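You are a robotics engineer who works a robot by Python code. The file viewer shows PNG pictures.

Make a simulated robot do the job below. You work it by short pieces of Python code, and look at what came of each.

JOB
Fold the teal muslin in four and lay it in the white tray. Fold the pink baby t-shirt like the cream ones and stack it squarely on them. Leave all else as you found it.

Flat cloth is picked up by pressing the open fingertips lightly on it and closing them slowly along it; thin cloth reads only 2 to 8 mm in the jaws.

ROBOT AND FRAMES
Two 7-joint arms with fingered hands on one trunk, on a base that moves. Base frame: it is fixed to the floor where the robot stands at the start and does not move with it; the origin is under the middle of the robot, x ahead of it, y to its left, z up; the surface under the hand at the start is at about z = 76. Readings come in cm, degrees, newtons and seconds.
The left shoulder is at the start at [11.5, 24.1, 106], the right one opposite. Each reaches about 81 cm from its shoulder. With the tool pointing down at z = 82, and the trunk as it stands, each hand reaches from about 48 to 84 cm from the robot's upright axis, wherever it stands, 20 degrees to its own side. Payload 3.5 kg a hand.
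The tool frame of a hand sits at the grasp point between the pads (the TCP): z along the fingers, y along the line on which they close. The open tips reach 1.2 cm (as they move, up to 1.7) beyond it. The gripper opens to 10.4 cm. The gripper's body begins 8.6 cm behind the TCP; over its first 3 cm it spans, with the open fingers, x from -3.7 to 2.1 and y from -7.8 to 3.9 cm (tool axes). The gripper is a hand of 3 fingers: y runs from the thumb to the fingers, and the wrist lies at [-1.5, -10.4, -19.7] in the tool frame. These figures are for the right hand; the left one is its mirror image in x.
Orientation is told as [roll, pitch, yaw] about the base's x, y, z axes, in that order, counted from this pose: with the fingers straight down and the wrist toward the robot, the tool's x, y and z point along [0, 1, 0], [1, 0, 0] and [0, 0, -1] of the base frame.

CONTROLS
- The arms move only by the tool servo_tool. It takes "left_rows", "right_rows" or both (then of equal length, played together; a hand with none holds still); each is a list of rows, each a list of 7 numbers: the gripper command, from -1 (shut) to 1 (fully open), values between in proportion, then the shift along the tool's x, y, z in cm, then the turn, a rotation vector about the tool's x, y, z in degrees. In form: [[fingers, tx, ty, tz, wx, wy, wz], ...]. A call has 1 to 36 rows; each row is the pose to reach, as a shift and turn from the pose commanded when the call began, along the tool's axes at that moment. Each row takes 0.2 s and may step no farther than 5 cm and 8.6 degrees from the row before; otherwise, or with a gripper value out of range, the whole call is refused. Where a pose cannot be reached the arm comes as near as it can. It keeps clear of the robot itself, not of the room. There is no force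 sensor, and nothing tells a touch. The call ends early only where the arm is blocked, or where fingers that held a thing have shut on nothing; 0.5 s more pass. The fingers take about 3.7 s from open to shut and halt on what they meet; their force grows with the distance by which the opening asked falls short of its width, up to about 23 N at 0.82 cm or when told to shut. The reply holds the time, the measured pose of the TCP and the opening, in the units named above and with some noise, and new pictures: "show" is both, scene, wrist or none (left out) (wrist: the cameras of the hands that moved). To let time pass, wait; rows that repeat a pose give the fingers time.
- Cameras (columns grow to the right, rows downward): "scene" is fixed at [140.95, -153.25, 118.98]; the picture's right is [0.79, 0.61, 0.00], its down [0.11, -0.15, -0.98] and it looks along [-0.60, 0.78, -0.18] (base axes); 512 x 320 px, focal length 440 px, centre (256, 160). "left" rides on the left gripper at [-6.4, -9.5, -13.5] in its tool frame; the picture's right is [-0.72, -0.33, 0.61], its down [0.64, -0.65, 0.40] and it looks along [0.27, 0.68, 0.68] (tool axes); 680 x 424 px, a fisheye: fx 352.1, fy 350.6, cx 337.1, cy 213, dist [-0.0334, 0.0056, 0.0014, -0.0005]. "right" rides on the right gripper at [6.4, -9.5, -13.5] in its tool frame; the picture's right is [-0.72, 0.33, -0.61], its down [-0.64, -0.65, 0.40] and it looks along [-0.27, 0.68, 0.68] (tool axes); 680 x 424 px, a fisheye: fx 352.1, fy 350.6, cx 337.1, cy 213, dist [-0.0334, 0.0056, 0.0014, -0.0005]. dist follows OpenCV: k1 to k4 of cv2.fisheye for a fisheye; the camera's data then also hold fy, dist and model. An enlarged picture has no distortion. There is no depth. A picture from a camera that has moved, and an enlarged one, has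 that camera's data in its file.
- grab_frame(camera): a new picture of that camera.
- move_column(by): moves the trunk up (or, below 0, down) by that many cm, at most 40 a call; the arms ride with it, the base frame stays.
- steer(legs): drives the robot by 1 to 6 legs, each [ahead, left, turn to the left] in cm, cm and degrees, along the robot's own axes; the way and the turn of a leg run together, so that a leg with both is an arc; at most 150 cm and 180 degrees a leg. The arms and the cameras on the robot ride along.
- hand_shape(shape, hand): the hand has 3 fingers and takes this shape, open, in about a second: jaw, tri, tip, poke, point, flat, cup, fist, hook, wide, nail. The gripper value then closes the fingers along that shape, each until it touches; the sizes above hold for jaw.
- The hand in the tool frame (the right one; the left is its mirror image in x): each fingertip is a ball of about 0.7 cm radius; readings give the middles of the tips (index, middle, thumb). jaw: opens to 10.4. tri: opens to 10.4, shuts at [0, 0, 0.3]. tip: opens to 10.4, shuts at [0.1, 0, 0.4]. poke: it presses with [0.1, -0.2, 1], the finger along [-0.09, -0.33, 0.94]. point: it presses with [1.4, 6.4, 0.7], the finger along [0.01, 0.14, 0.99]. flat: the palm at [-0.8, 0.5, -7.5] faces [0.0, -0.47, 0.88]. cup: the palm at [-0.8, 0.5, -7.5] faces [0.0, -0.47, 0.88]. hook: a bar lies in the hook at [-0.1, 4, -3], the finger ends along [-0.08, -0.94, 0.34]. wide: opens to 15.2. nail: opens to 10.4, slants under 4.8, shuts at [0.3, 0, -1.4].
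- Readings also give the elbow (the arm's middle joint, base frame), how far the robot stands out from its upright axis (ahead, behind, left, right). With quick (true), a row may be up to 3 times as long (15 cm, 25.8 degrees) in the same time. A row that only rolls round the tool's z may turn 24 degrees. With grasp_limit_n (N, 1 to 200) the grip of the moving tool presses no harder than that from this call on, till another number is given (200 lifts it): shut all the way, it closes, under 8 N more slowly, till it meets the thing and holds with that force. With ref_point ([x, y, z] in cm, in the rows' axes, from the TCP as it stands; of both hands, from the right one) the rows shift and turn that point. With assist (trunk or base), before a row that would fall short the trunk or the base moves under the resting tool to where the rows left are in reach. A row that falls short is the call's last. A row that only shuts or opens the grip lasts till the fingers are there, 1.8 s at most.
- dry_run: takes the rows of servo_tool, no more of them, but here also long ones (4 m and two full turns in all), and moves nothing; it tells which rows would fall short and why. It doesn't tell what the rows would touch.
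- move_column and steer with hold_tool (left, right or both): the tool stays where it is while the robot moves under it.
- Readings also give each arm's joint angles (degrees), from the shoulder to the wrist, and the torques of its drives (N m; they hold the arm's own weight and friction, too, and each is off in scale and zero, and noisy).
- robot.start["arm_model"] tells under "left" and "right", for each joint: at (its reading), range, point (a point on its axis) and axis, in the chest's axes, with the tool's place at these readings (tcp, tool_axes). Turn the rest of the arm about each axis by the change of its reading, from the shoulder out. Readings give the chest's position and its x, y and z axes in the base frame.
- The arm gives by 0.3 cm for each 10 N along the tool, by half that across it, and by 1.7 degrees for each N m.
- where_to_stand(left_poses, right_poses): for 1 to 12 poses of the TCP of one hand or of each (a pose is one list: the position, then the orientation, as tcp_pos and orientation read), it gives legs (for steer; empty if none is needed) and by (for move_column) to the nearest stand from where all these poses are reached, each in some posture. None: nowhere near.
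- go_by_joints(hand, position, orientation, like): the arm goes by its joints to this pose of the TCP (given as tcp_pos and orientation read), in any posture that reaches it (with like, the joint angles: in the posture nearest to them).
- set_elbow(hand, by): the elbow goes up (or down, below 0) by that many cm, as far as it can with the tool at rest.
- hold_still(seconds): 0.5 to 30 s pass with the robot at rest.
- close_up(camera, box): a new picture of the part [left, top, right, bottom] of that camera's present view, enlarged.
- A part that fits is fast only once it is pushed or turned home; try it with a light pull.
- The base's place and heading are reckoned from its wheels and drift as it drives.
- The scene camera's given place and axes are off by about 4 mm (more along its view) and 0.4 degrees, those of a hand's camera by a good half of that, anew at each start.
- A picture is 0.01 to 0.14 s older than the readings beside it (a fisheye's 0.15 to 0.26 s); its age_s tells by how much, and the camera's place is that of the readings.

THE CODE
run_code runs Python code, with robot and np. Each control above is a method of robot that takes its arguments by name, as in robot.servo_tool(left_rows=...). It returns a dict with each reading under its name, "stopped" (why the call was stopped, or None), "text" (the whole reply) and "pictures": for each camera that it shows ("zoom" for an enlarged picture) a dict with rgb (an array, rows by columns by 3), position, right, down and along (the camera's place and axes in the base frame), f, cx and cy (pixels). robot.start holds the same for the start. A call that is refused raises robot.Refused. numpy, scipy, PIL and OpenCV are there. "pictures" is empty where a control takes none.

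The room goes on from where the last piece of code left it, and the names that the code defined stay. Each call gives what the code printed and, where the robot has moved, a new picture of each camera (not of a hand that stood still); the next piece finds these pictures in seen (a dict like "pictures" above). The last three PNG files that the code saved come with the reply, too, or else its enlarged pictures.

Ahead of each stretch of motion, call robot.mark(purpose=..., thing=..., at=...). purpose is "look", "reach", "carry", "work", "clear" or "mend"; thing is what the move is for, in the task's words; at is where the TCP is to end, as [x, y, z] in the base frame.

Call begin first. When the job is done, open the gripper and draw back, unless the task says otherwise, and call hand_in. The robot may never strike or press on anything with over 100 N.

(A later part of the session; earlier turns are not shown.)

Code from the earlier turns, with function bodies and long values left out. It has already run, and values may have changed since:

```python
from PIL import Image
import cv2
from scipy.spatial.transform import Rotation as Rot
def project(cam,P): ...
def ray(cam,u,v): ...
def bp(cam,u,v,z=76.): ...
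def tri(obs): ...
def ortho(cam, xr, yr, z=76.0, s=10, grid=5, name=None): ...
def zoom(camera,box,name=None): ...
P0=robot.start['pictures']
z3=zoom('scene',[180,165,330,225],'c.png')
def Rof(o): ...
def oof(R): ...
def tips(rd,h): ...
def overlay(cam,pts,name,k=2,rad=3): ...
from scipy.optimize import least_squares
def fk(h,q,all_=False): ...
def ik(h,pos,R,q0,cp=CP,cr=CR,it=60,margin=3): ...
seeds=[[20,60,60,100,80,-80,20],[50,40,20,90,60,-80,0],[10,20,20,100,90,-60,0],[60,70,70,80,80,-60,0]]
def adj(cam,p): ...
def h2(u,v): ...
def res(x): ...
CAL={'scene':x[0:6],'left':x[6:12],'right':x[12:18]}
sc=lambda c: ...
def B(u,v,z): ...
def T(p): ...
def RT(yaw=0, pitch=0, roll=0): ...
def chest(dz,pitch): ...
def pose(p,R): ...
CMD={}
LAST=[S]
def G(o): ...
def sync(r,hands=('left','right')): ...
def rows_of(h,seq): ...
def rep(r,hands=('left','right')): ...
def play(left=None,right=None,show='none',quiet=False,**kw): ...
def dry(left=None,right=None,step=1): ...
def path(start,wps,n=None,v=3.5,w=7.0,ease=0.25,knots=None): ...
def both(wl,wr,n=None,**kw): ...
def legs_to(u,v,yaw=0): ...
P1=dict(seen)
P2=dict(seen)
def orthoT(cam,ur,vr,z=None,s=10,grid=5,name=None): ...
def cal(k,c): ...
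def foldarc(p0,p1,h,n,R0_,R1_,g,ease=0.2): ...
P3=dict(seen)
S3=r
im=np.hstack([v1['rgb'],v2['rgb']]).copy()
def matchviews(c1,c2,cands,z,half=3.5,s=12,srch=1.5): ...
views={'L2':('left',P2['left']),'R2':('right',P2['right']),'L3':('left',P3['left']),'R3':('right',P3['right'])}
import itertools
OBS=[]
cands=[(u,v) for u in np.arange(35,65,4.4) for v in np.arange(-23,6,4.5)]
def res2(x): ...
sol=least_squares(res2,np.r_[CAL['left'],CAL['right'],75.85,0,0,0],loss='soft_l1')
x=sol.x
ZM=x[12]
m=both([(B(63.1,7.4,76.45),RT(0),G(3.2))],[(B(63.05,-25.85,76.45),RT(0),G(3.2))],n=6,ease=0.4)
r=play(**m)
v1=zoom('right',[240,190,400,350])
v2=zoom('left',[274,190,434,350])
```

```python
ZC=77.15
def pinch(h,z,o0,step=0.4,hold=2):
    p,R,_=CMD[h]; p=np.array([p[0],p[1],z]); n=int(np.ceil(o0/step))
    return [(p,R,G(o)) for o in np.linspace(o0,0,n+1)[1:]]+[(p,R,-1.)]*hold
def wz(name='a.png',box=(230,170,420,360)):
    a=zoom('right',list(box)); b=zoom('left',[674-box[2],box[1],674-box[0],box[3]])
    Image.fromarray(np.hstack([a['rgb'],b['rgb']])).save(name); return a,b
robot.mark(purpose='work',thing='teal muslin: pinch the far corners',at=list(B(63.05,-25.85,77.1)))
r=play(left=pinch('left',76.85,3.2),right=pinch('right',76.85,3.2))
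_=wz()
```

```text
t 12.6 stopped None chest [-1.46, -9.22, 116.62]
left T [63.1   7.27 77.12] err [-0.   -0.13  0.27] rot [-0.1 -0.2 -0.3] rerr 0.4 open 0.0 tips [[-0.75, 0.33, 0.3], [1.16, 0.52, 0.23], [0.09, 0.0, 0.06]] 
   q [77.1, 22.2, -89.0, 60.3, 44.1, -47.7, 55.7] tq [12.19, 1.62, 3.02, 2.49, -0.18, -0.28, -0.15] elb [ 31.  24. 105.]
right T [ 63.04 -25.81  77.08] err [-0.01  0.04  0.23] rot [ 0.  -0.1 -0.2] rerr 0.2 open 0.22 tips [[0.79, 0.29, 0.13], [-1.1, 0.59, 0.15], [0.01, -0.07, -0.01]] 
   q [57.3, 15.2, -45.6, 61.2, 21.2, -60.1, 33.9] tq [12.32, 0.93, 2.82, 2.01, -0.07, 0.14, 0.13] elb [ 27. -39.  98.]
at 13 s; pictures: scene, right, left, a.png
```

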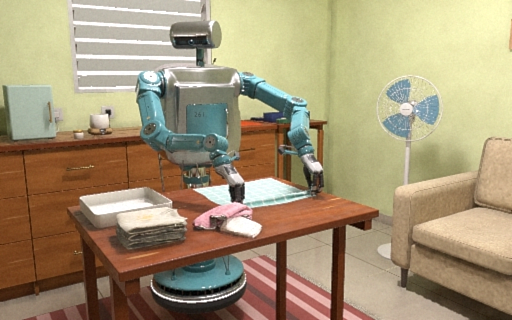

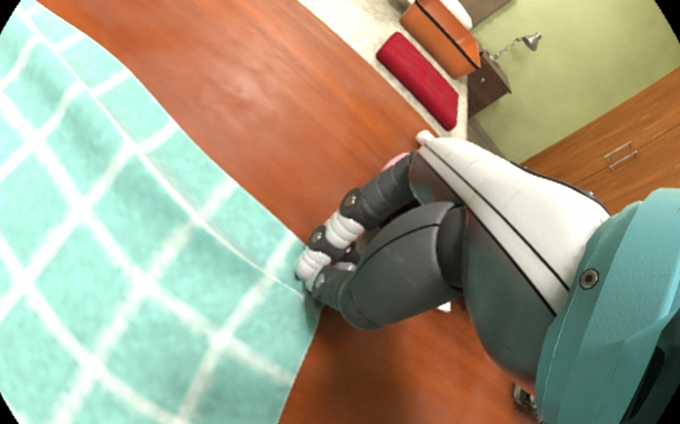

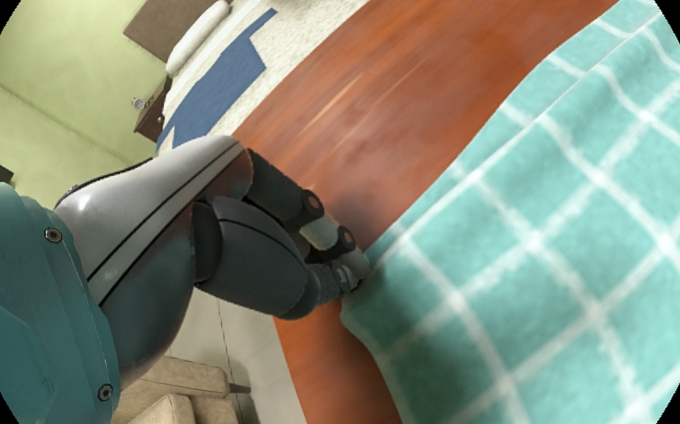

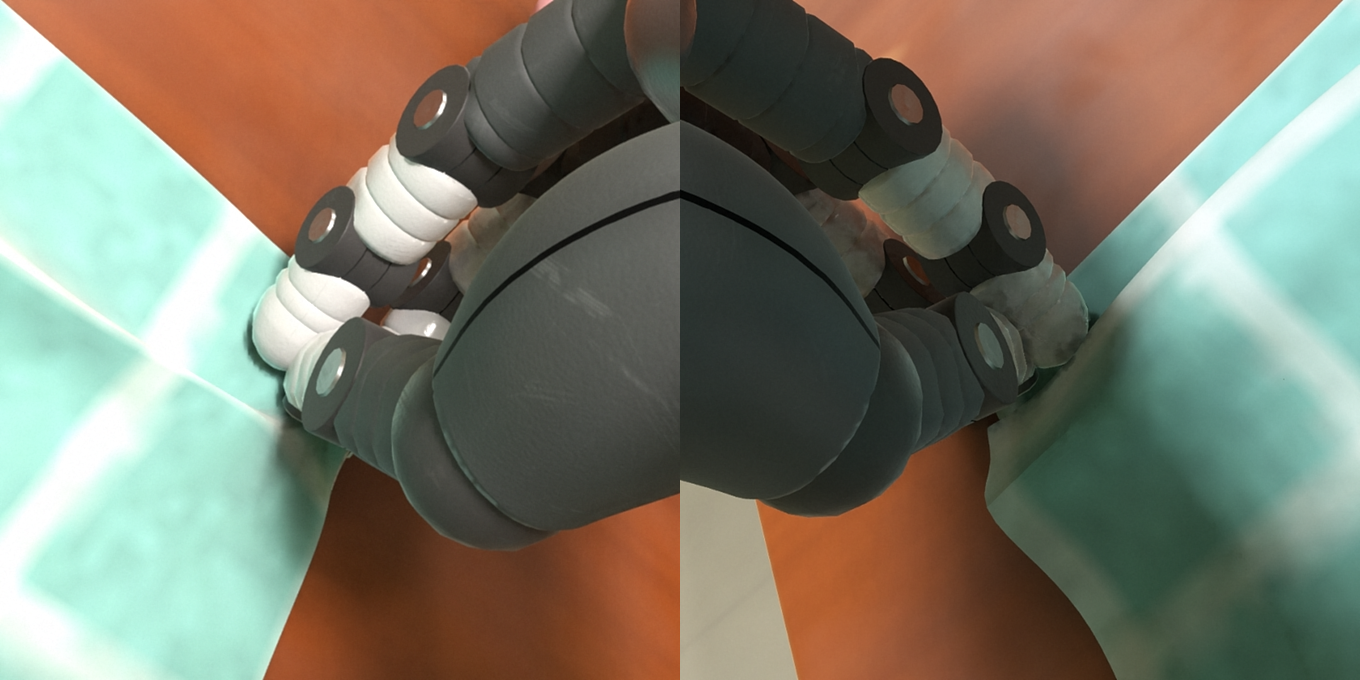

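```python
def sz(box,name='b.png',k=2):
    c=zoom('scene',list(box)); Image.fromarray(cv2.resize(c['rgb'],None,fx=k,fy=k,interpolation=cv2.INTER_CUBIC)).save(name); return c
s1=sz([255,160,335,210],'a.png'); s2=sz([195,165,275,215],'b.png')
a=orthoT(cal('right',seen['right']),(50,70),(-32,-5),z=75.8,s=20,grid=2); b=orthoT(cal('left',seen['left']),(50,70),(-12,15),z=75.8,s=20,grid=2)
Image.fromarray(np.hstack([b,a])).save('c.png')
```

```text
at 14 s; pictures: a.png, b.png, c.png
```

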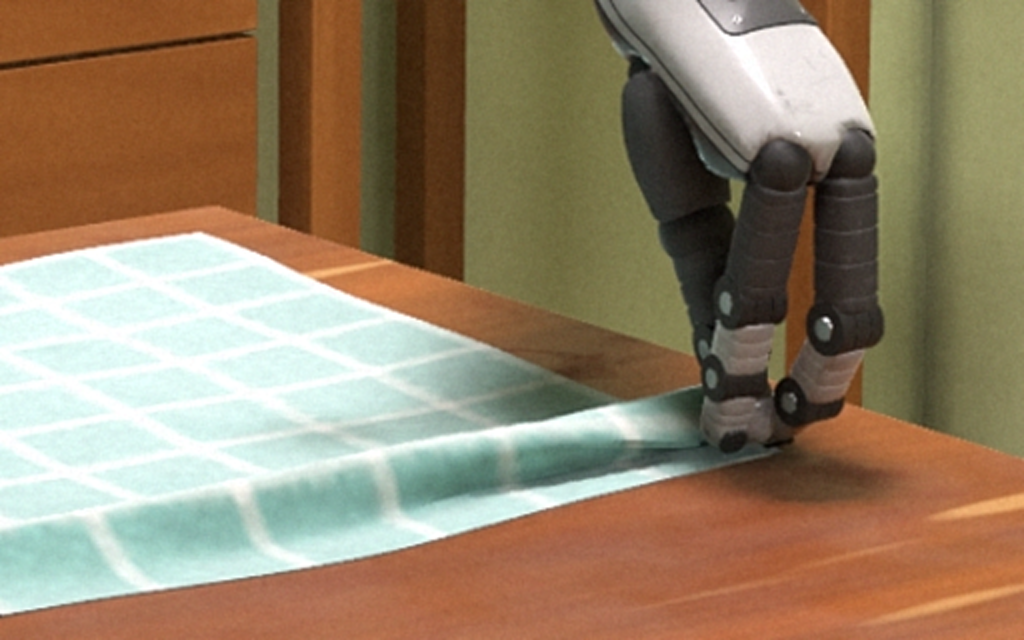

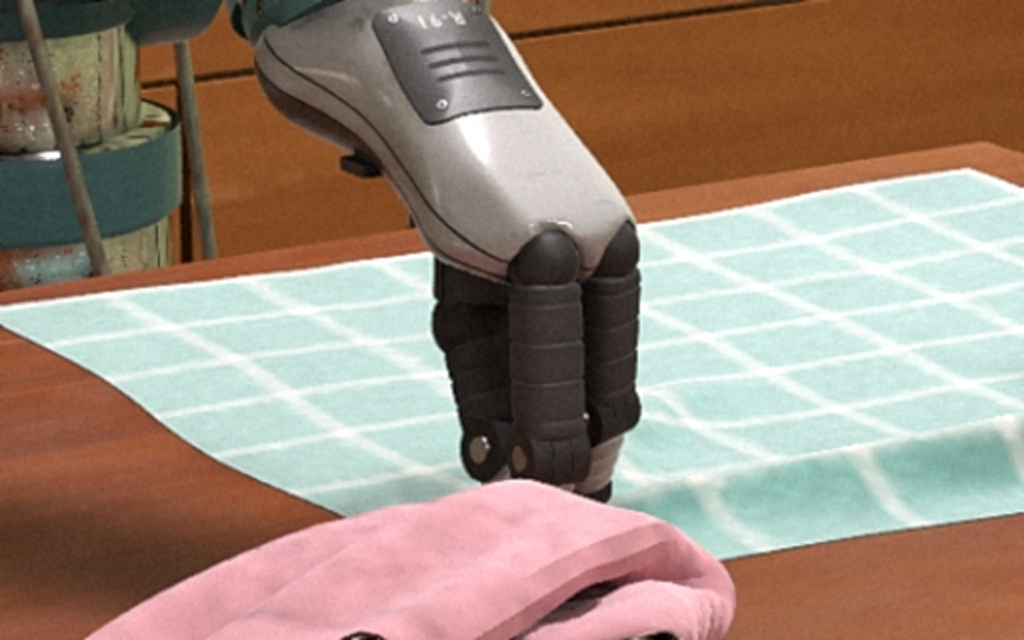

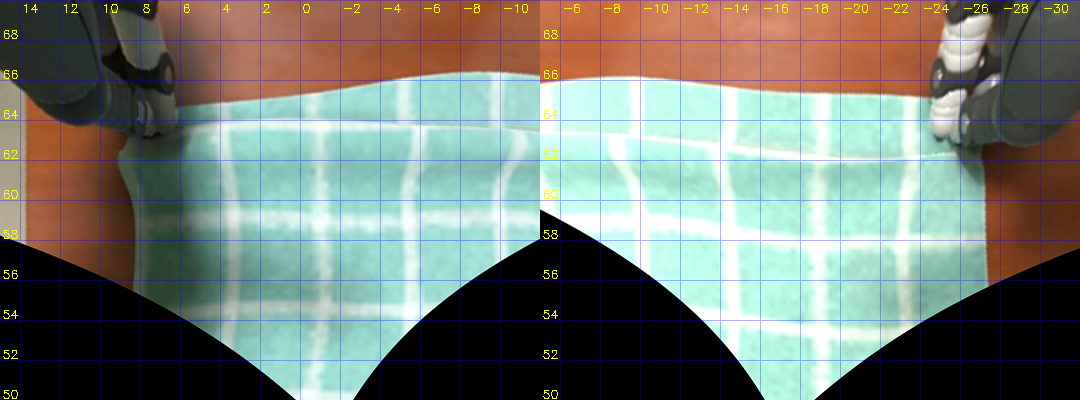

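```python
robot.mark(purpose='mend',thing='teal muslin: grip the far corners anew',at=list(B(61.5,-25.85,77)))
wl=[(B(63.1,7.4,79.2),RT(0,1),G(0.8)),(B(61.5,7.2,80),RT(0,2),G(4.6))]; wr=[(B(63.05,-25.85,79.2),RT(0,1),G(0.8)),(B(61.5,-25.7,80),RT(0,2),G(4.6))]
r=play(**both(wl,wr,n=9,knots=[1,2]))
def ow(ur,vl,vr,name='c.png',z=75.9,s=20,fresh=True):
    cr_=robot.grab_frame(camera='right')['pictures']['right']; cl_=robot.grab_frame(camera='left')['pictures']['left']
    a=orthoT(cal('right',cr_),ur,vr,z=z,s=s,grid=2); b=orthoT(cal('left',cl_),ur,vl,z=z,s=s,grid=2)
    Image.fromarray(np.hstack([b,a])).save(name); return cl_,cr_
_=ow((50,70),(-12,15),(-32,-5)); s1=sz([200,160,330,241],'a.png')
```

```text
t 16.1 stopped None chest [-1.38, -9.24, 116.65]
left T [61.51  7.19 79.98] err [ 0.01 -0.01 -0.02] rot [ 0.2 -1.8 -0.2] rerr 0.3 open 4.34 tips [[-0.59, 3.03, 0.36], [1.17, 3.0, 0.41], [0.02, -2.99, 0.33]] 
   q [79.2, 27.5, -89.8, 72.8, 40.5, -53.0, 62.2] tq [15.05, 0.24, 5.2, 2.95, -0.43, 0.18, -0.12] elb [ 30.  26. 107.]
right T [ 61.53 -25.78  80.02] err [ 0.03 -0.08  0.02] rot [-0.2 -1.9 -0.2] rerr 0.3 open 4.53 tips [[0.63, 3.05, 0.41], [-1.12, 2.98, 0.42], [-0.02, -3.11, 0.28]] 
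   q [55.6, 19.7, -46.3, 73.6, 20.5, -66.1, 38.0] tq [14.45, 0.53, 4.23, 2.77, -0.18, 0.54, 0.16] elb [ 26. -41.  98.]
at 16 s; pictures: scene, right, left, c.png, a.png
```

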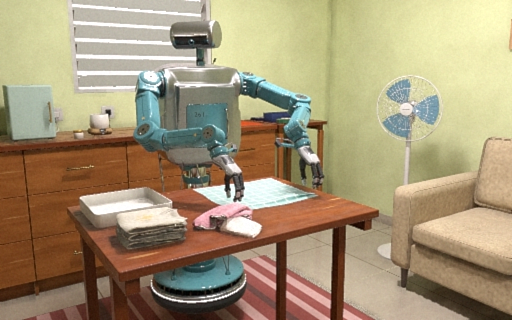

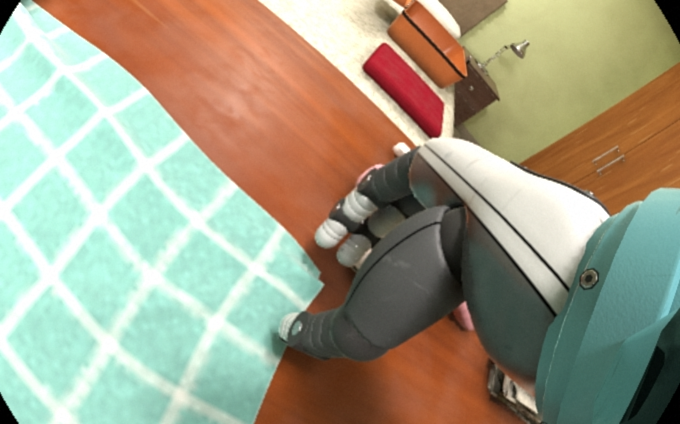

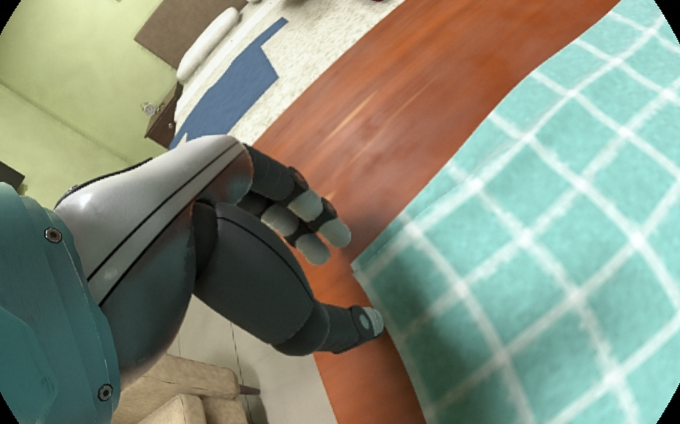

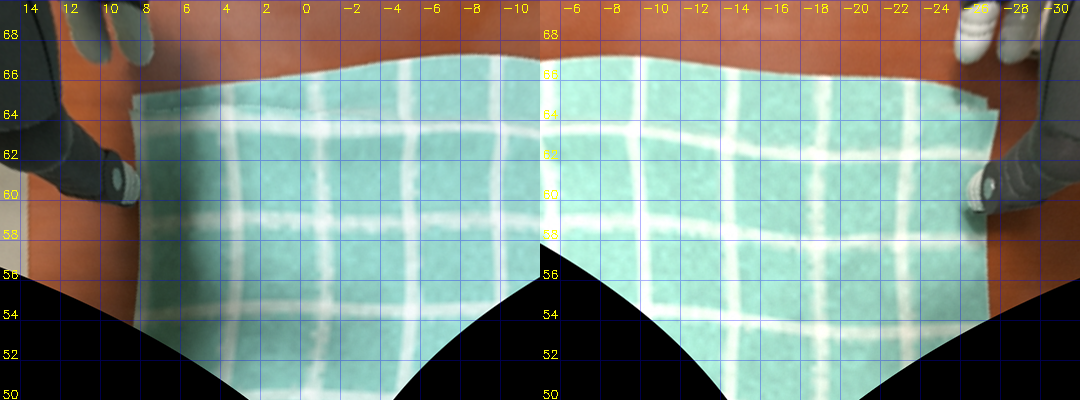

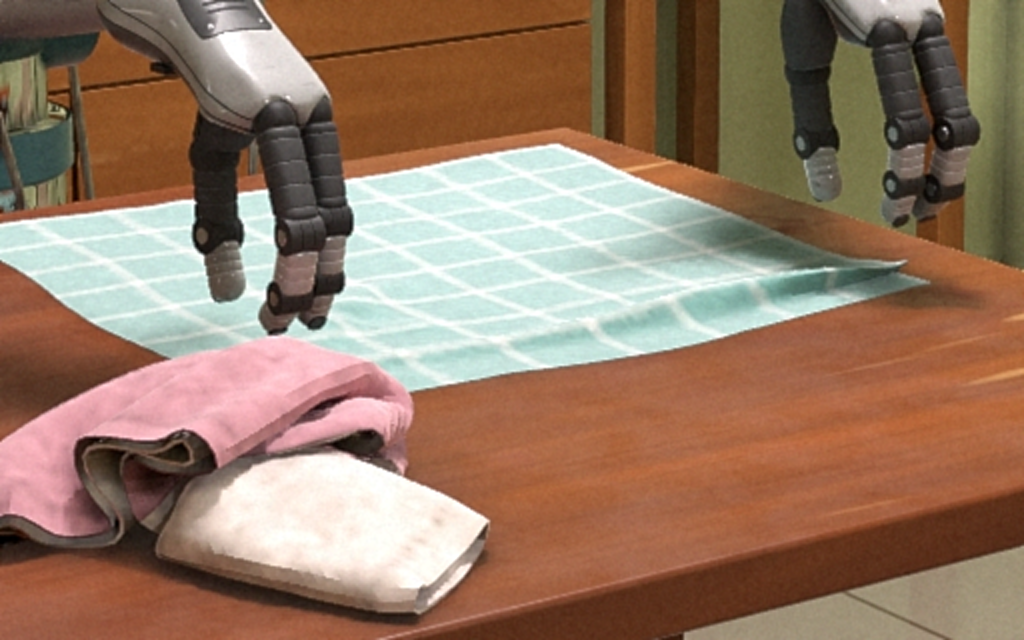

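```python
m=both([(B(61.6,6.8,76.8),RT(0,2),G(4.6))],[(B(61.65,-25.6,76.8),RT(0,2),G(4.6))],n=5,ease=0.4)
r=play(**m); _=wz()
```

```text
t 17.6 stopped None chest [-1.5, -9.18, 116.68]
left T [61.61  6.7  77.26] err [ 0.01 -0.1   0.46] rot [-0.1 -1.9 -0.3] rerr 0.3 open 4.68 tips [[-0.59, 3.03, 0.36], [1.17, 3.0, 0.41], [0.16, -3.06, 0.22]] 
   q [76.2, 24.9, -89.7, 67.9, 38.4, -49.6, 62.4] tq [11.0, 0.18, 2.74, 3.01, 0.03, -0.02, -0.16] elb [ 30.  25. 105.]
right T [ 61.65 -25.64  77.19] err [ 0.   -0.04  0.39] rot [-0.1 -1.9 -0.1] rerr 0.2 open 4.62 tips [[0.63, 3.05, 0.41], [-1.12, 2.98, 0.42], [-0.02, -3.11, 0.28]] 
   q [54.4, 18.0, -46.8, 68.5, 19.1, -61.2, 37.8] tq [10.95, 0.47, 2.78, 1.51, 0.05, 0.02, 0.1] elb [ 26. -40.  97.]
at 18 s; pictures: scene, right, left, a.png
```

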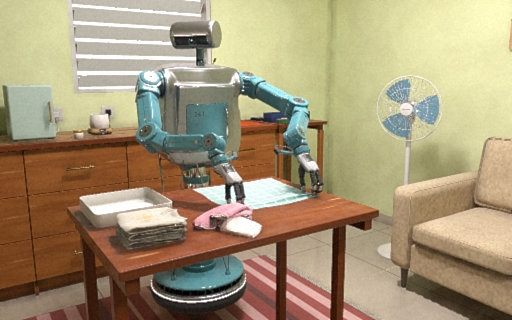

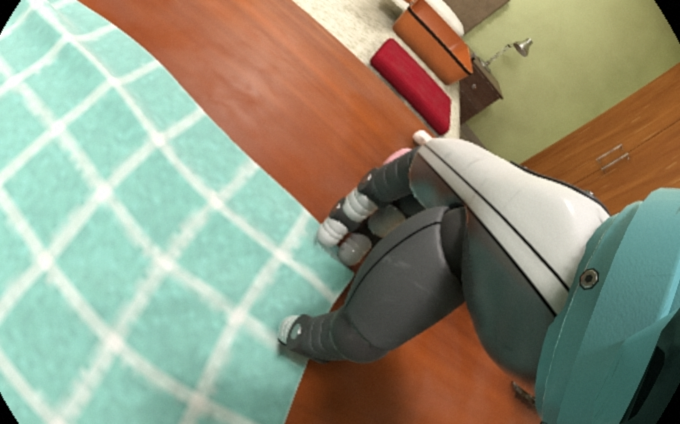

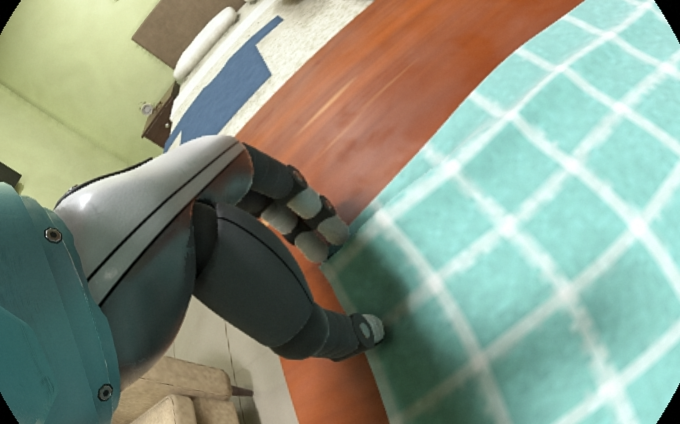

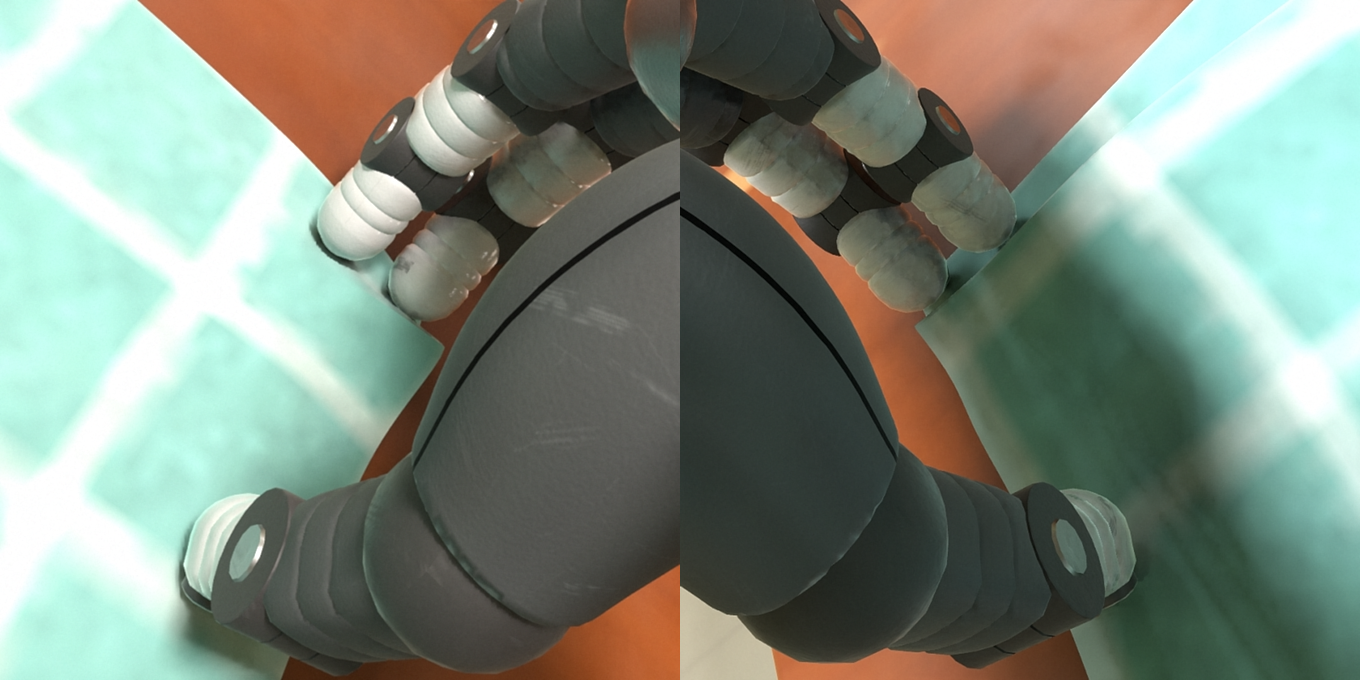

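```python
def pinch2(h,z,o0,o1,yaw,p0,p1,step=0.4,hold=0,roll=0):
    p=CMD[h][0]; p=np.array([p[0],p[1],z]); n=int(np.ceil((o0-o1)/step-1e-6))
    s=[(p,RT(yaw,pp,roll),G(o)) for o,pp in zip(np.linspace(o0,o1,n+1)[1:],np.linspace(p0,p1,n+1)[1:])]
    return s+[s[-1]]*hold
r=play(left=pinch2('left',76.85,4.6,1.8,0,2,3.5),right=pinch2('right',76.85,4.6,1.8,0,2,3.5)); _=wz()
```

```text
t 19.6 stopped None chest [-1.41, -9.23, 116.65]
left T [61.62  6.8  76.97] err [ 0.02 -0.    0.12] rot [ 0.1 -3.5  0.2] rerr 0.2 open 1.83 tips [[-0.54, 1.0, 0.26], [1.16, 1.47, 0.25], [-0.09, -0.48, -0.03]] 
   q [75.4, 25.5, -89.7, 69.3, 34.7, -49.7, 65.4] tq [12.4, 0.54, 3.54, 2.89, -0.36, -0.05, -0.17] elb [ 30.  25. 105.]
right T [ 61.62 -25.59  76.99] err [-0.03  0.01  0.14] rot [ 0.  -3.2 -0.1] rerr 0.3 open 1.61 tips [[0.64, 1.32, 0.3], [-1.06, 1.5, 0.24], [-0.02, -0.72, 0.06]] 
   q [53.3, 18.5, -46.8, 70.0, 17.7, -60.2, 38.8] tq [12.17, 1.27, 3.53, 2.76, -0.25, 0.29, 0.21] elb [ 26. -41.  97.]
at 20 s; pictures: scene, right, left, a.png
```

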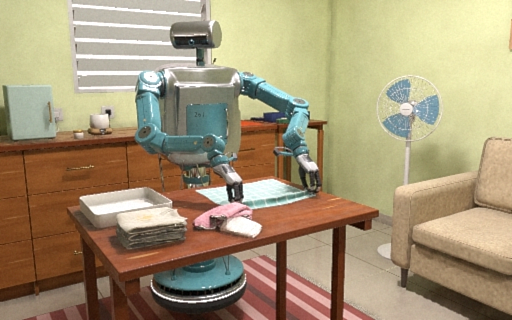

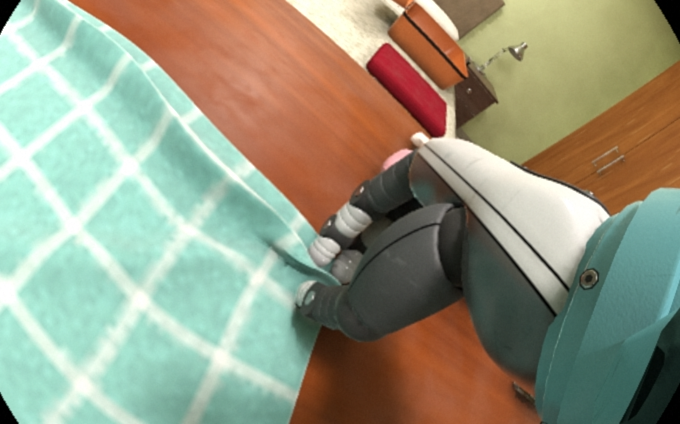

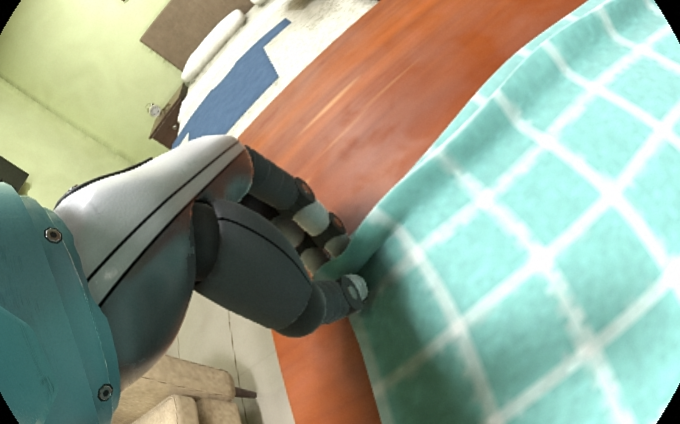

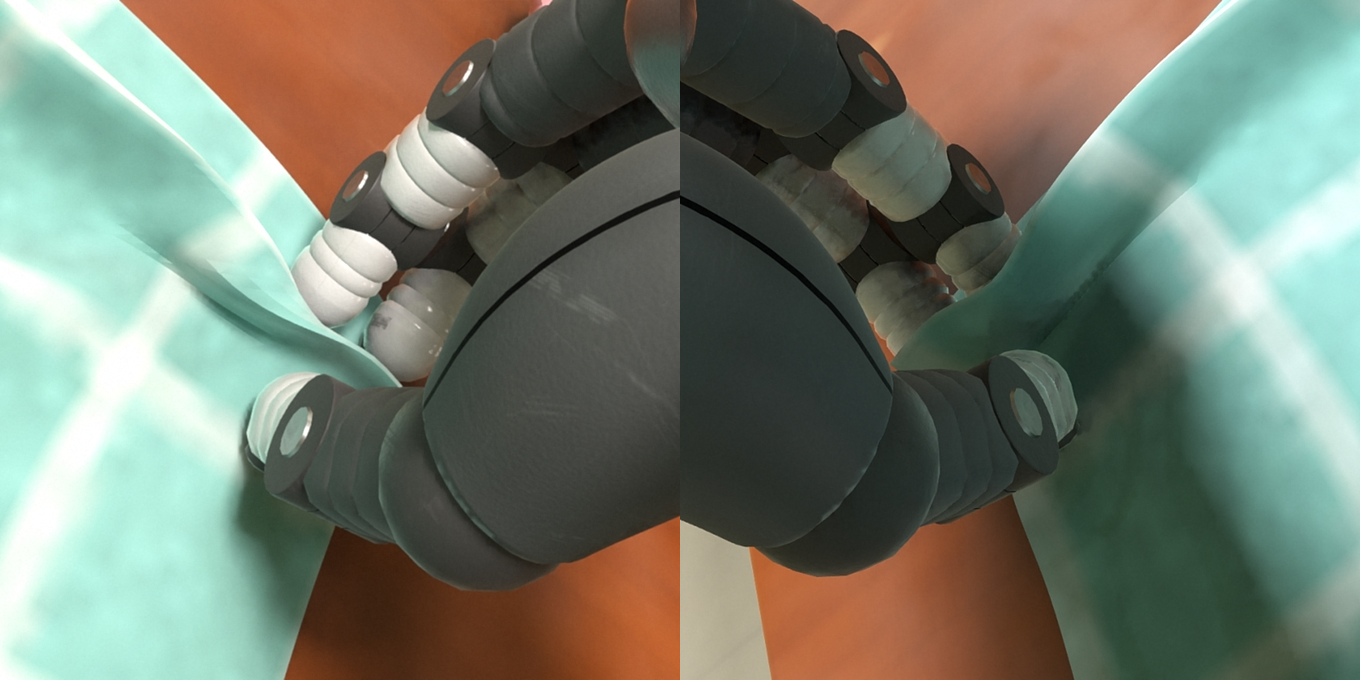

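```python
r=play(left=pinch2('left',76.85,1.8,0,0,3.5,4,hold=2,step=0.45),right=pinch2('right',76.85,1.8,0,0,3.5,4,hold=2,step=0.45)); _=wz()
s1=sz([200,160,330,241],'b.png')
```

```text
t 21.3 stopped None chest [-1.44, -9.21, 116.66]
left T [61.63  6.76 77.02] err [ 0.03 -0.04  0.17] rot [-0.3 -4.2  0.2] rerr 0.4 open 0.68 tips [[-0.63, 0.88, 0.35], [1.0, 0.71, 0.22], [-0.1, -0.17, 0.03]] 
   q [75.1, 25.8, -89.5, 69.9, 33.6, -49.3, 66.4] tq [11.74, 1.13, 4.1, 3.55, -0.08, -0.24, -0.14] elb [ 30.  26. 105.]
right T [ 61.61 -25.59  76.93] err [-0.04  0.01  0.08] rot [ 0. -4. -0.] rerr 0.0 open 0.78 tips [[0.58, 0.95, 0.25], [-1.05, 0.77, 0.19], [-0.04, -0.28, -0.03]] 
   q [52.8, 18.7, -46.8, 70.4, 16.8, -59.6, 39.4] tq [12.72, 1.06, 3.41, 2.46, -0.24, 0.19, 0.16] elb [ 25. -41.  96.]
at 21 s; pictures: scene, right, left, a.png, b.png
```

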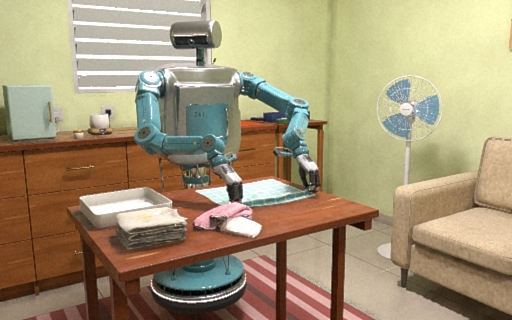

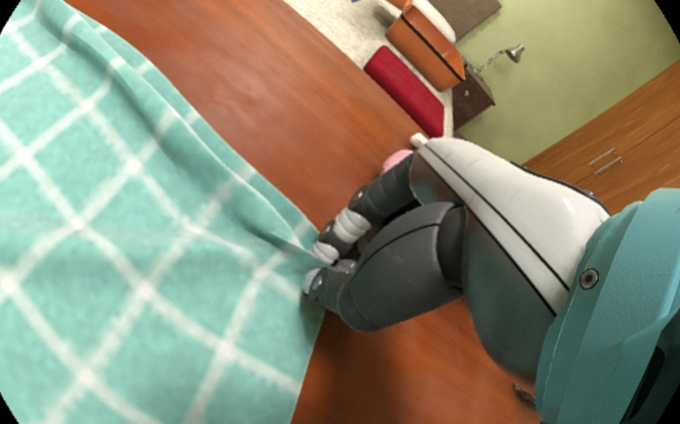

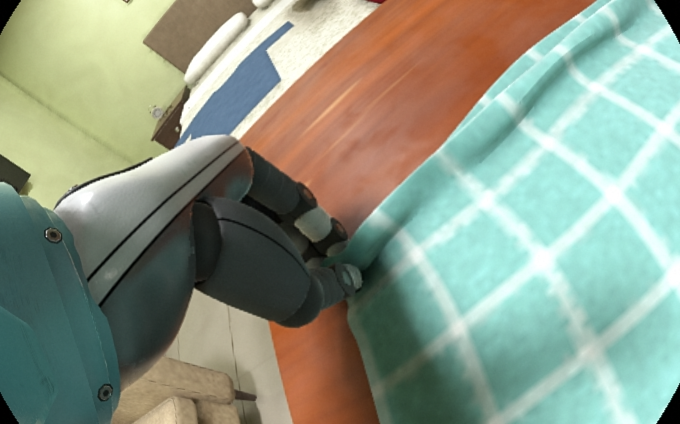

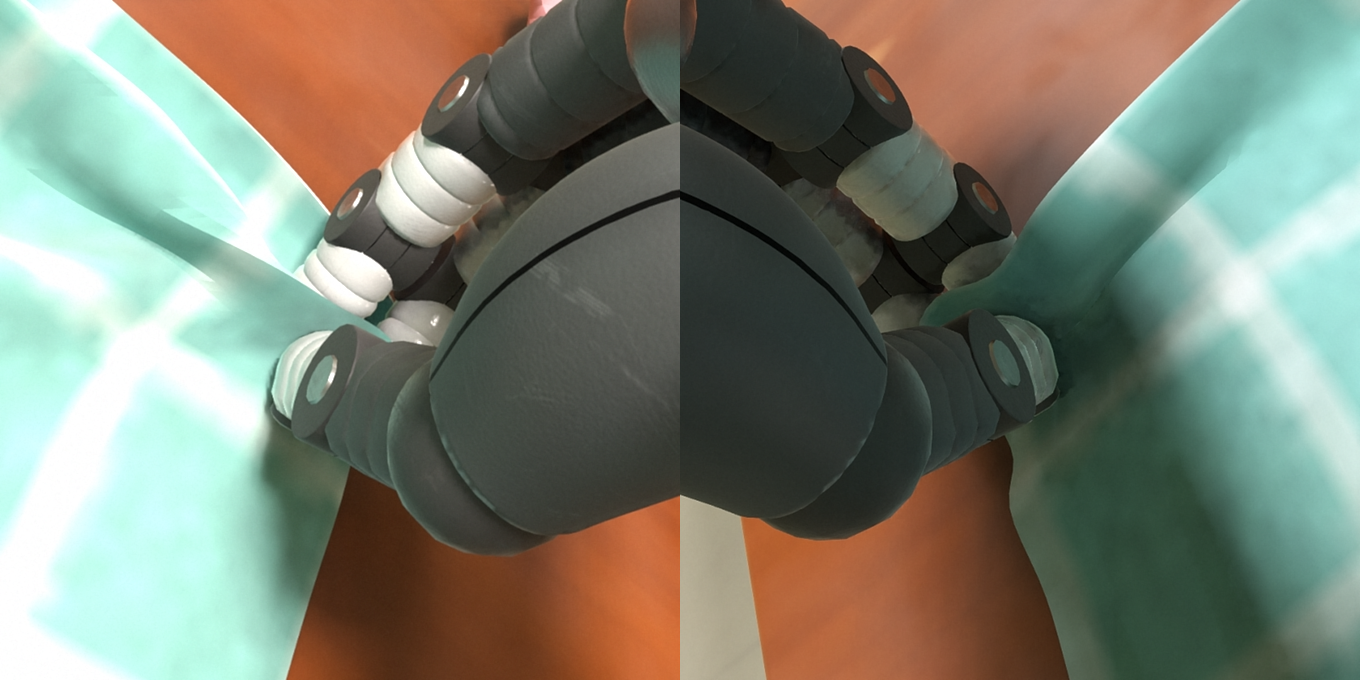

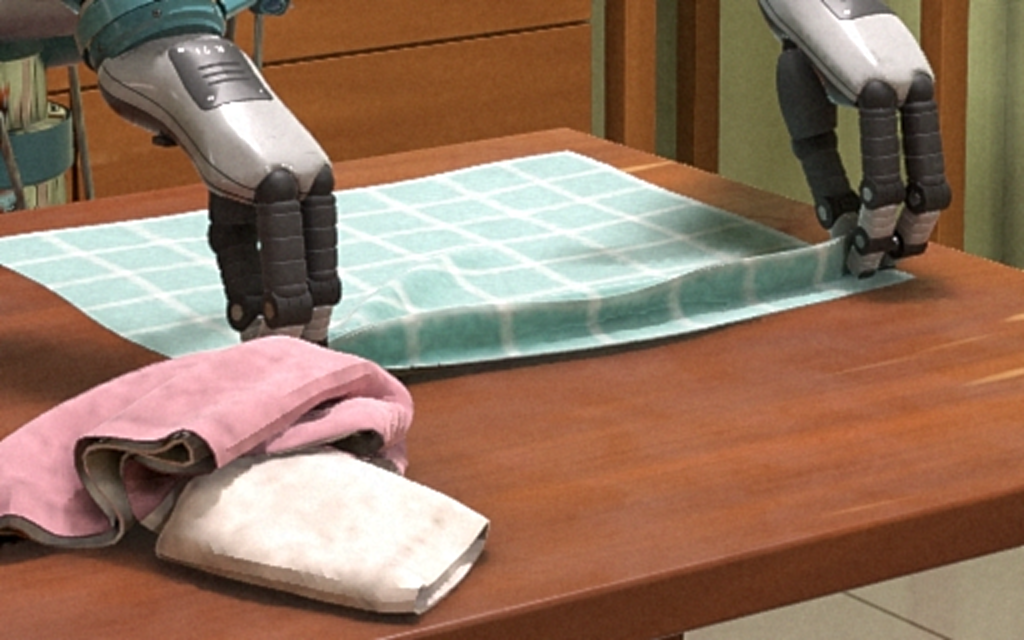

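```python
print('NL',T(bp(sc(s1),*h2(567,152),75.9)).round(1))
s2=zoom('scene',[180,165,330,225]); Image.fromarray(cv2.resize(s2['rgb'],None,fx=2,fy=2,interpolation=cv2.INTER_CUBIC)).save('a.png')
fl=foldarc(CMD['left'][0],B(38.6,7.2,79.3),10.5,22,CMD['left'][1],RT(-8,45),-1); fr=foldarc(CMD['right'][0],B(38.6,-25.3,79.3),10.5,22,CMD['right'][1],RT(8,45),-1)
_=dry(left=fl+[(B(33,7.6,80.5),RT(-8,42),G(3)),(B(31,7.6,86),RT(-8,25),G(3))],right=fr+[(B(33,-25.2,80.5),RT(8,42),G(3)),(B(31,-25.2,86),RT(8,25),G(3))])
```

```text
NL [33.   9.7 75.9]
left hand would fall short: row 24 (row 24: joint 4 at its end (1 is at the shoulder); short by 2.5 cm and 7.0 degrees; the last pose is in reach with the trunk moved by 5.0 cm; with assist the robot looks for a place from which the rows are in reach)
right hand would fall short: row 24 (row 24: joint 4 at its end (1 is at the shoulder); short by 2.5 cm and 7.0 degrees; the last pose is in reach with the trunk moved by 5.0 cm; with assist the robot looks for a place from which the rows are in reach)
left fingertips at the last pose, as now bent (base frame): [[32.3, -4.3, 86.1], [32.9, -2.8, 86.1], [31.5, -3.3, 85.9]]
right fingertips at the last pose, as now bent (base frame): [[21.8, -33.9, 86.1], [21.2, -35.4, 86.2], [20.4, -34.1, 85.9]]
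at 21 s; pictures: scene, a.png
```

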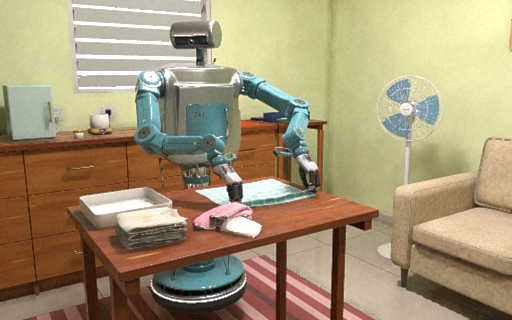

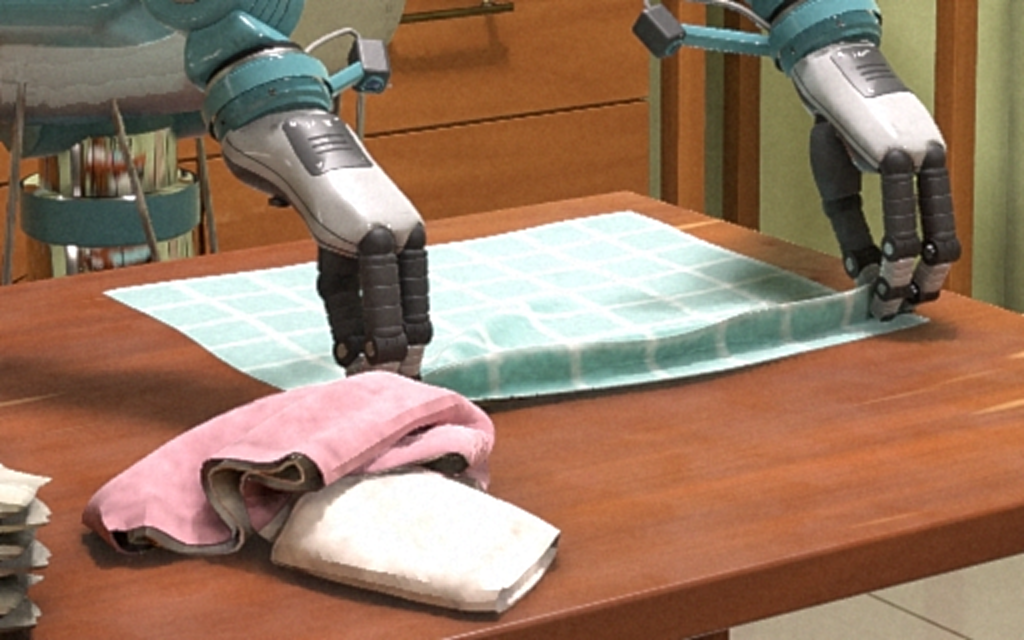

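```python
print('NL',T(bp(sc(s2),*h2(632,212),75.9)).round(1),'NR',T(bp(sc(s2),*h2(104,293),75.9)).round(1))
robot.mark(purpose='work',thing='teal muslin: first fold',at=list(B(40,-25.3,79.3)))
fl=foldarc(CMD['left'][0],B(40.5,7.3,81),9.5,20,CMD['left'][1],RT(-5,42),-1); fr=foldarc(CMD['right'][0],B(40.5,-25.3,81),9.5,20,CMD['right'][1],RT(5,42),-1)
r=play(left=fl,right=fr); s1=sz([180,150,330,244],'a.png')
```

```text
NL [33.1  9.9 75.9] NR [ 33.  -26.7  75.9]
t 25.9 stopped None chest [-1.39, -9.24, 116.67]
left T [40.46  7.27 81.03] err [-0.04 -0.03  0.03] rot [  0.2 -41.8  -5. ] rerr 0.3 open 0.37 tips [[-0.29, 0.92, 0.32], [1.15, 0.55, 0.22], [0.08, -0.24, 0.11]] 
   q [51.4, 49.7, -104.0, 124.4, -48.3, -80.9, 106.9] tq [6.89, 3.7, 3.62, 5.75, -0.94, -0.45, -0.15] elb [ 18.  36. 100.]
right T [ 40.5  -25.33  81.01] err [ 0.   -0.03  0.01] rot [  0.1 -41.7   4.7] rerr 0.4 open 0.74 tips [[0.58, 0.95, 0.25], [-1.06, 0.77, 0.24], [-0.04, -0.28, -0.03]] 
   q [4.1, 40.6, -48.1, 124.5, -55.1, -52.6, 82.7] tq [4.19, 3.38, 3.01, 4.16, -0.59, 0.09, 0.18] elb [  4. -51.  92.]
at 26 s; pictures: scene, right, left, a.png
```

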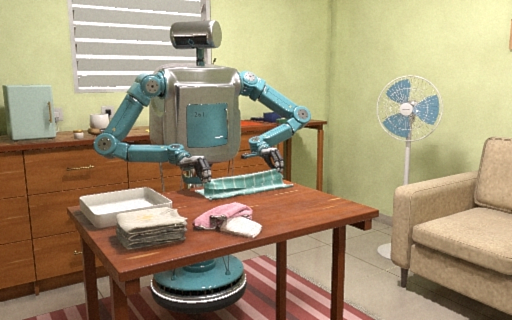

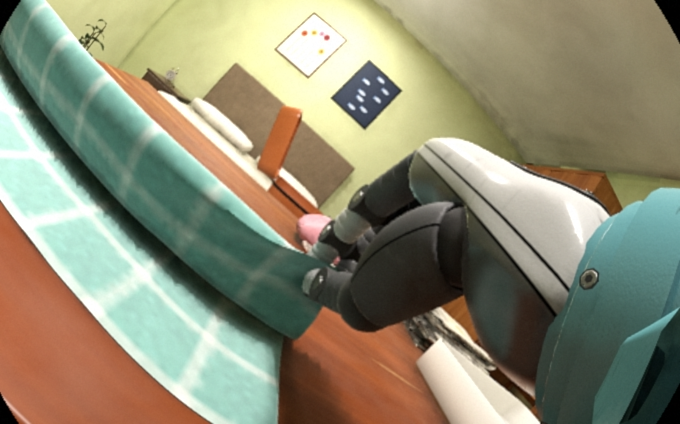

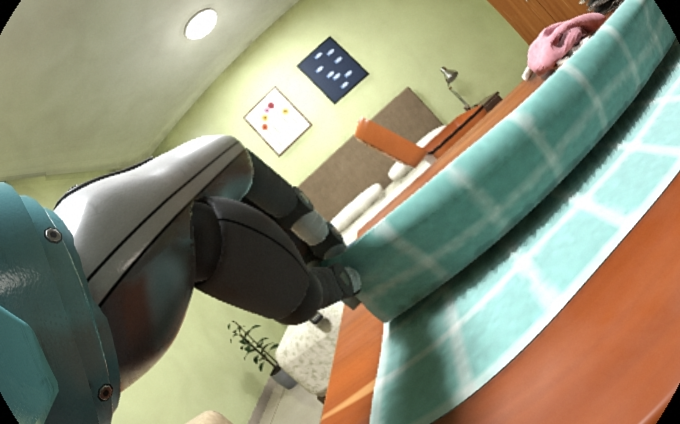

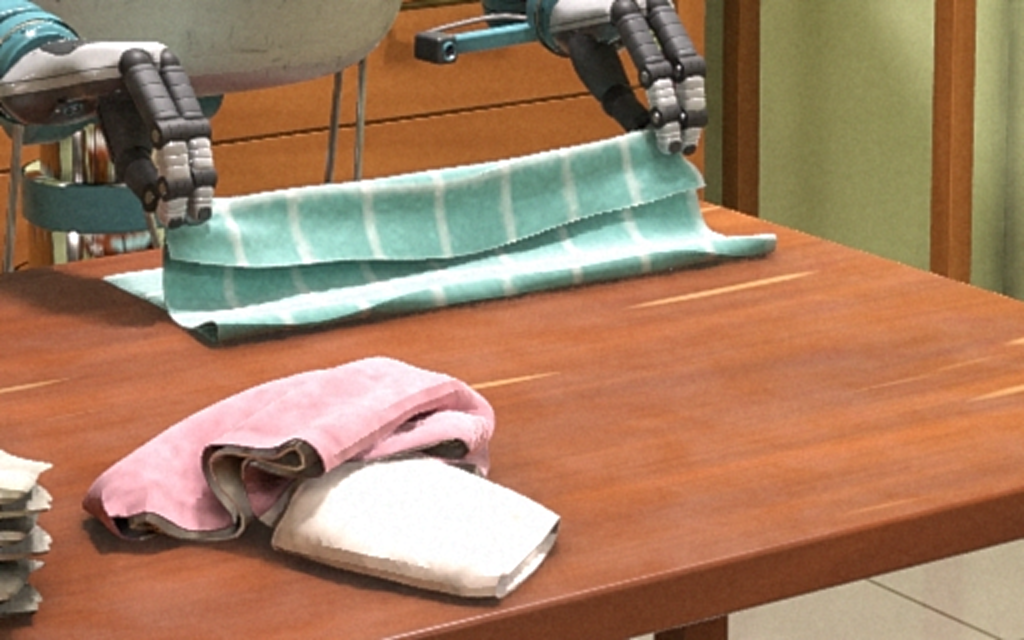

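```python
print('foldL',T(bp(sc(s1),*h2(775,245),76.3)).round(1),'foldR',T(bp(sc(s1),*h2(212,335),76.3)).round(1))
VL,VR=7.1,-25.5
def sym(u,z,pitch,g=-1,yaw=0,vl=None,vr=None): return (B(u,VL if vl is None else vl,z),RT(-yaw,pitch),g),(B(u,VR if vr is None else vr,z),RT(yaw,pitch),g)
def symw(L): return [a for a,b in L],[b for a,b in L]
up=both(*symw([sym(47,95,35),sym(57,108.5,30)]),v=2.6)
print(len(up['left']))
rest=symw([sym(52,104,30),sym(44,96,28),sym(37,89.5,25),sym(44,83,12),sym(51,77.5,4)])
_=dry(left=up['left']+rest[0],right=up['right']+rest[1])
```

```text
foldL [49.1  9.  76.3] foldR [ 48.2 -27.6  76.3]
20
left hand would fall short: row 23 (row 23: joint 4 at its end (1 is at the shoulder); short by 8.3 cm and 3.0 degrees; another posture of the arm reaches the last pose; with assist the robot looks for a place from which the rows are in reach)
right hand would fall short: row 23 (row 23: joint 4 at its end (1 is at the shoulder); short by 8.7 cm and 3.0 degrees; another posture of the arm reaches the last pose; with assist the robot looks for a place from which the rows are in reach)
left fingertips at the last pose, as now bent (base frame): [[51.2, -11.2, 77.2], [51.3, -9.8, 77.3], [50.3, -10.4, 77.4]]
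right fingertips at the last pose, as now bent (base frame): [[40.5, -41.1, 77.3], [39.7, -42.5, 77.4], [39.1, -41.2, 77.5]]
at 26 s; pictures: scene
```

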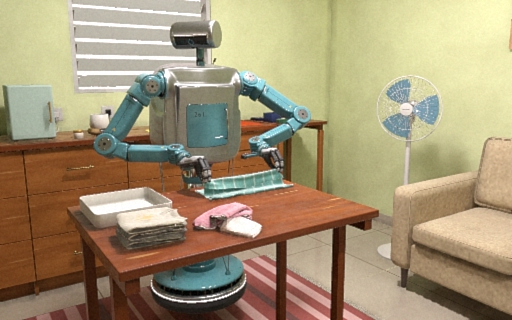

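```python
def chest_now():
    r=LAST[0]; return np.array(r['chest position']),np.array(r['chest axes']).T
cp,cr=chest_now()
for yaw in (0,15,30):
  for pitch in (0,10,20,30,40):
    ok=[]
    for u in range(32,50):
        for q0 in [LAST[0]['right_joint angles']]+seeds[:2]:
            q,e=ik('right',B(u,VR,89.5),RT(yaw,pitch),q0,cp,cr,it=30)
            if e<.1: ok.append(u);break
    print(yaw,pitch,ok[:1],len(ok))
for yaw,v in [(-90,-9),(-75,-9),(-60,-9)]:
  ok=[]
  for u in range(45,68):
    for q0 in [LAST[0]['left_joint angles'],[70,25,-80,60,40,-50,0],[70,25,-80,60,40,-50,-40]]:
        q,e=ik('left',B(u,v,77),RT(yaw,2),q0,cp,cr,it=40)
        if e<.1: ok.append(u);break
  print(yaw,ok[-1:],q.round())
```

```text
0 0 [38] 12
0 10 [40] 10
0 20 [42] 8
0 30 [42] 8
0 40 [40] 10
15 0 [38] 12
15 10 [40] 10
15 20 [42] 8
15 30 [42] 8
15 40 [40] 10
30 0 [36] 14
30 10 [38] 12
30 20 [40] 10
30 30 [39] 11
30 40 [38] 12
-90 [55] [ 73.   1. -67.  30.  96. -54. -78.]
-75 [58] [ 72.  -1. -66.  29.  92. -51. -65.]
-60 [61] [ 72.  -2. -67.  26.  87. -44. -49.]
at 26 s; pictures: none, as the robot has not moved
```

```python
up=both(*symw([sym(49,95,36),sym(60,109,28)]),v=2.6)
rest=symw([sym(55,103.5,24),sym(50,98.5,20),sym(45,93.5,14),sym(41,89.5,9),sym(41.5,88.5,9),sym(48,83,6),sym(55,77.5,3)])
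_=dry(left=up['left']+rest[0],right=up['right']+rest[1])
```

```text
every row is in reach
left fingertips at the last pose, as now bent (base frame): [[54.9, -12.5, 77.2], [55.1, -11.1, 77.3], [54.0, -11.8, 77.4]]
right fingertips at the last pose, as now bent (base frame): [[44.3, -42.5, 77.3], [43.4, -43.9, 77.3], [42.9, -42.5, 77.5]]
at 26 s; pictures: scene
```

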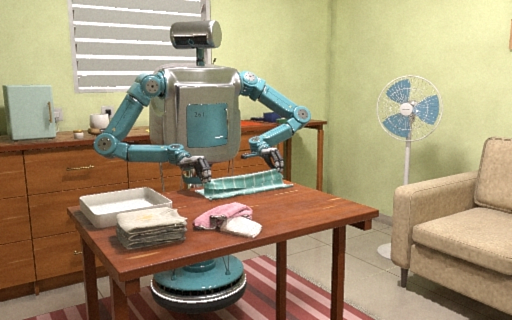

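```python
robot.mark(purpose='mend',thing='teal muslin: lay the first fold so that no hem turns back',at=list(B(55,VR,77.5)))
r=play(**up); s1=sz([170,90,360,209],'a.png')
```

```text
t 30.6 stopped None chest [-1.39, -9.24, 116.69]
left T [ 60.01   7.03 109.03] err [ 0.01 -0.07  0.03] rot [ -0.3 -28.1   0.1] rerr 0.3 open 0.37 tips [[-0.26, 1.03, 0.32], [1.15, 0.55, 0.22], [0.08, -0.24, 0.11]] 
   q [94.7, 40.5, -74.3, 108.3, 31.1, -75.6, 68.1] tq [12.48, 1.17, 6.21, 2.45, -0.92, 0.25, -0.09] elb [ 28.  33. 115.]
right T [ 60.02 -25.56 108.98] err [ 0.02 -0.06 -0.02] rot [ -0.1 -27.8   0.1] rerr 0.2 open 0.74 tips [[0.58, 0.95, 0.25], [-1.06, 0.77, 0.24], [-0.04, -0.28, -0.03]] 
   q [66.2, 23.5, -34.2, 108.6, 14.4, -88.5, 38.0] tq [13.66, 0.64, 4.3, 1.38, -0.39, 0.66, 0.18] elb [ 29. -44. 103.]
at 31 s; pictures: scene, right, left, a.png
```

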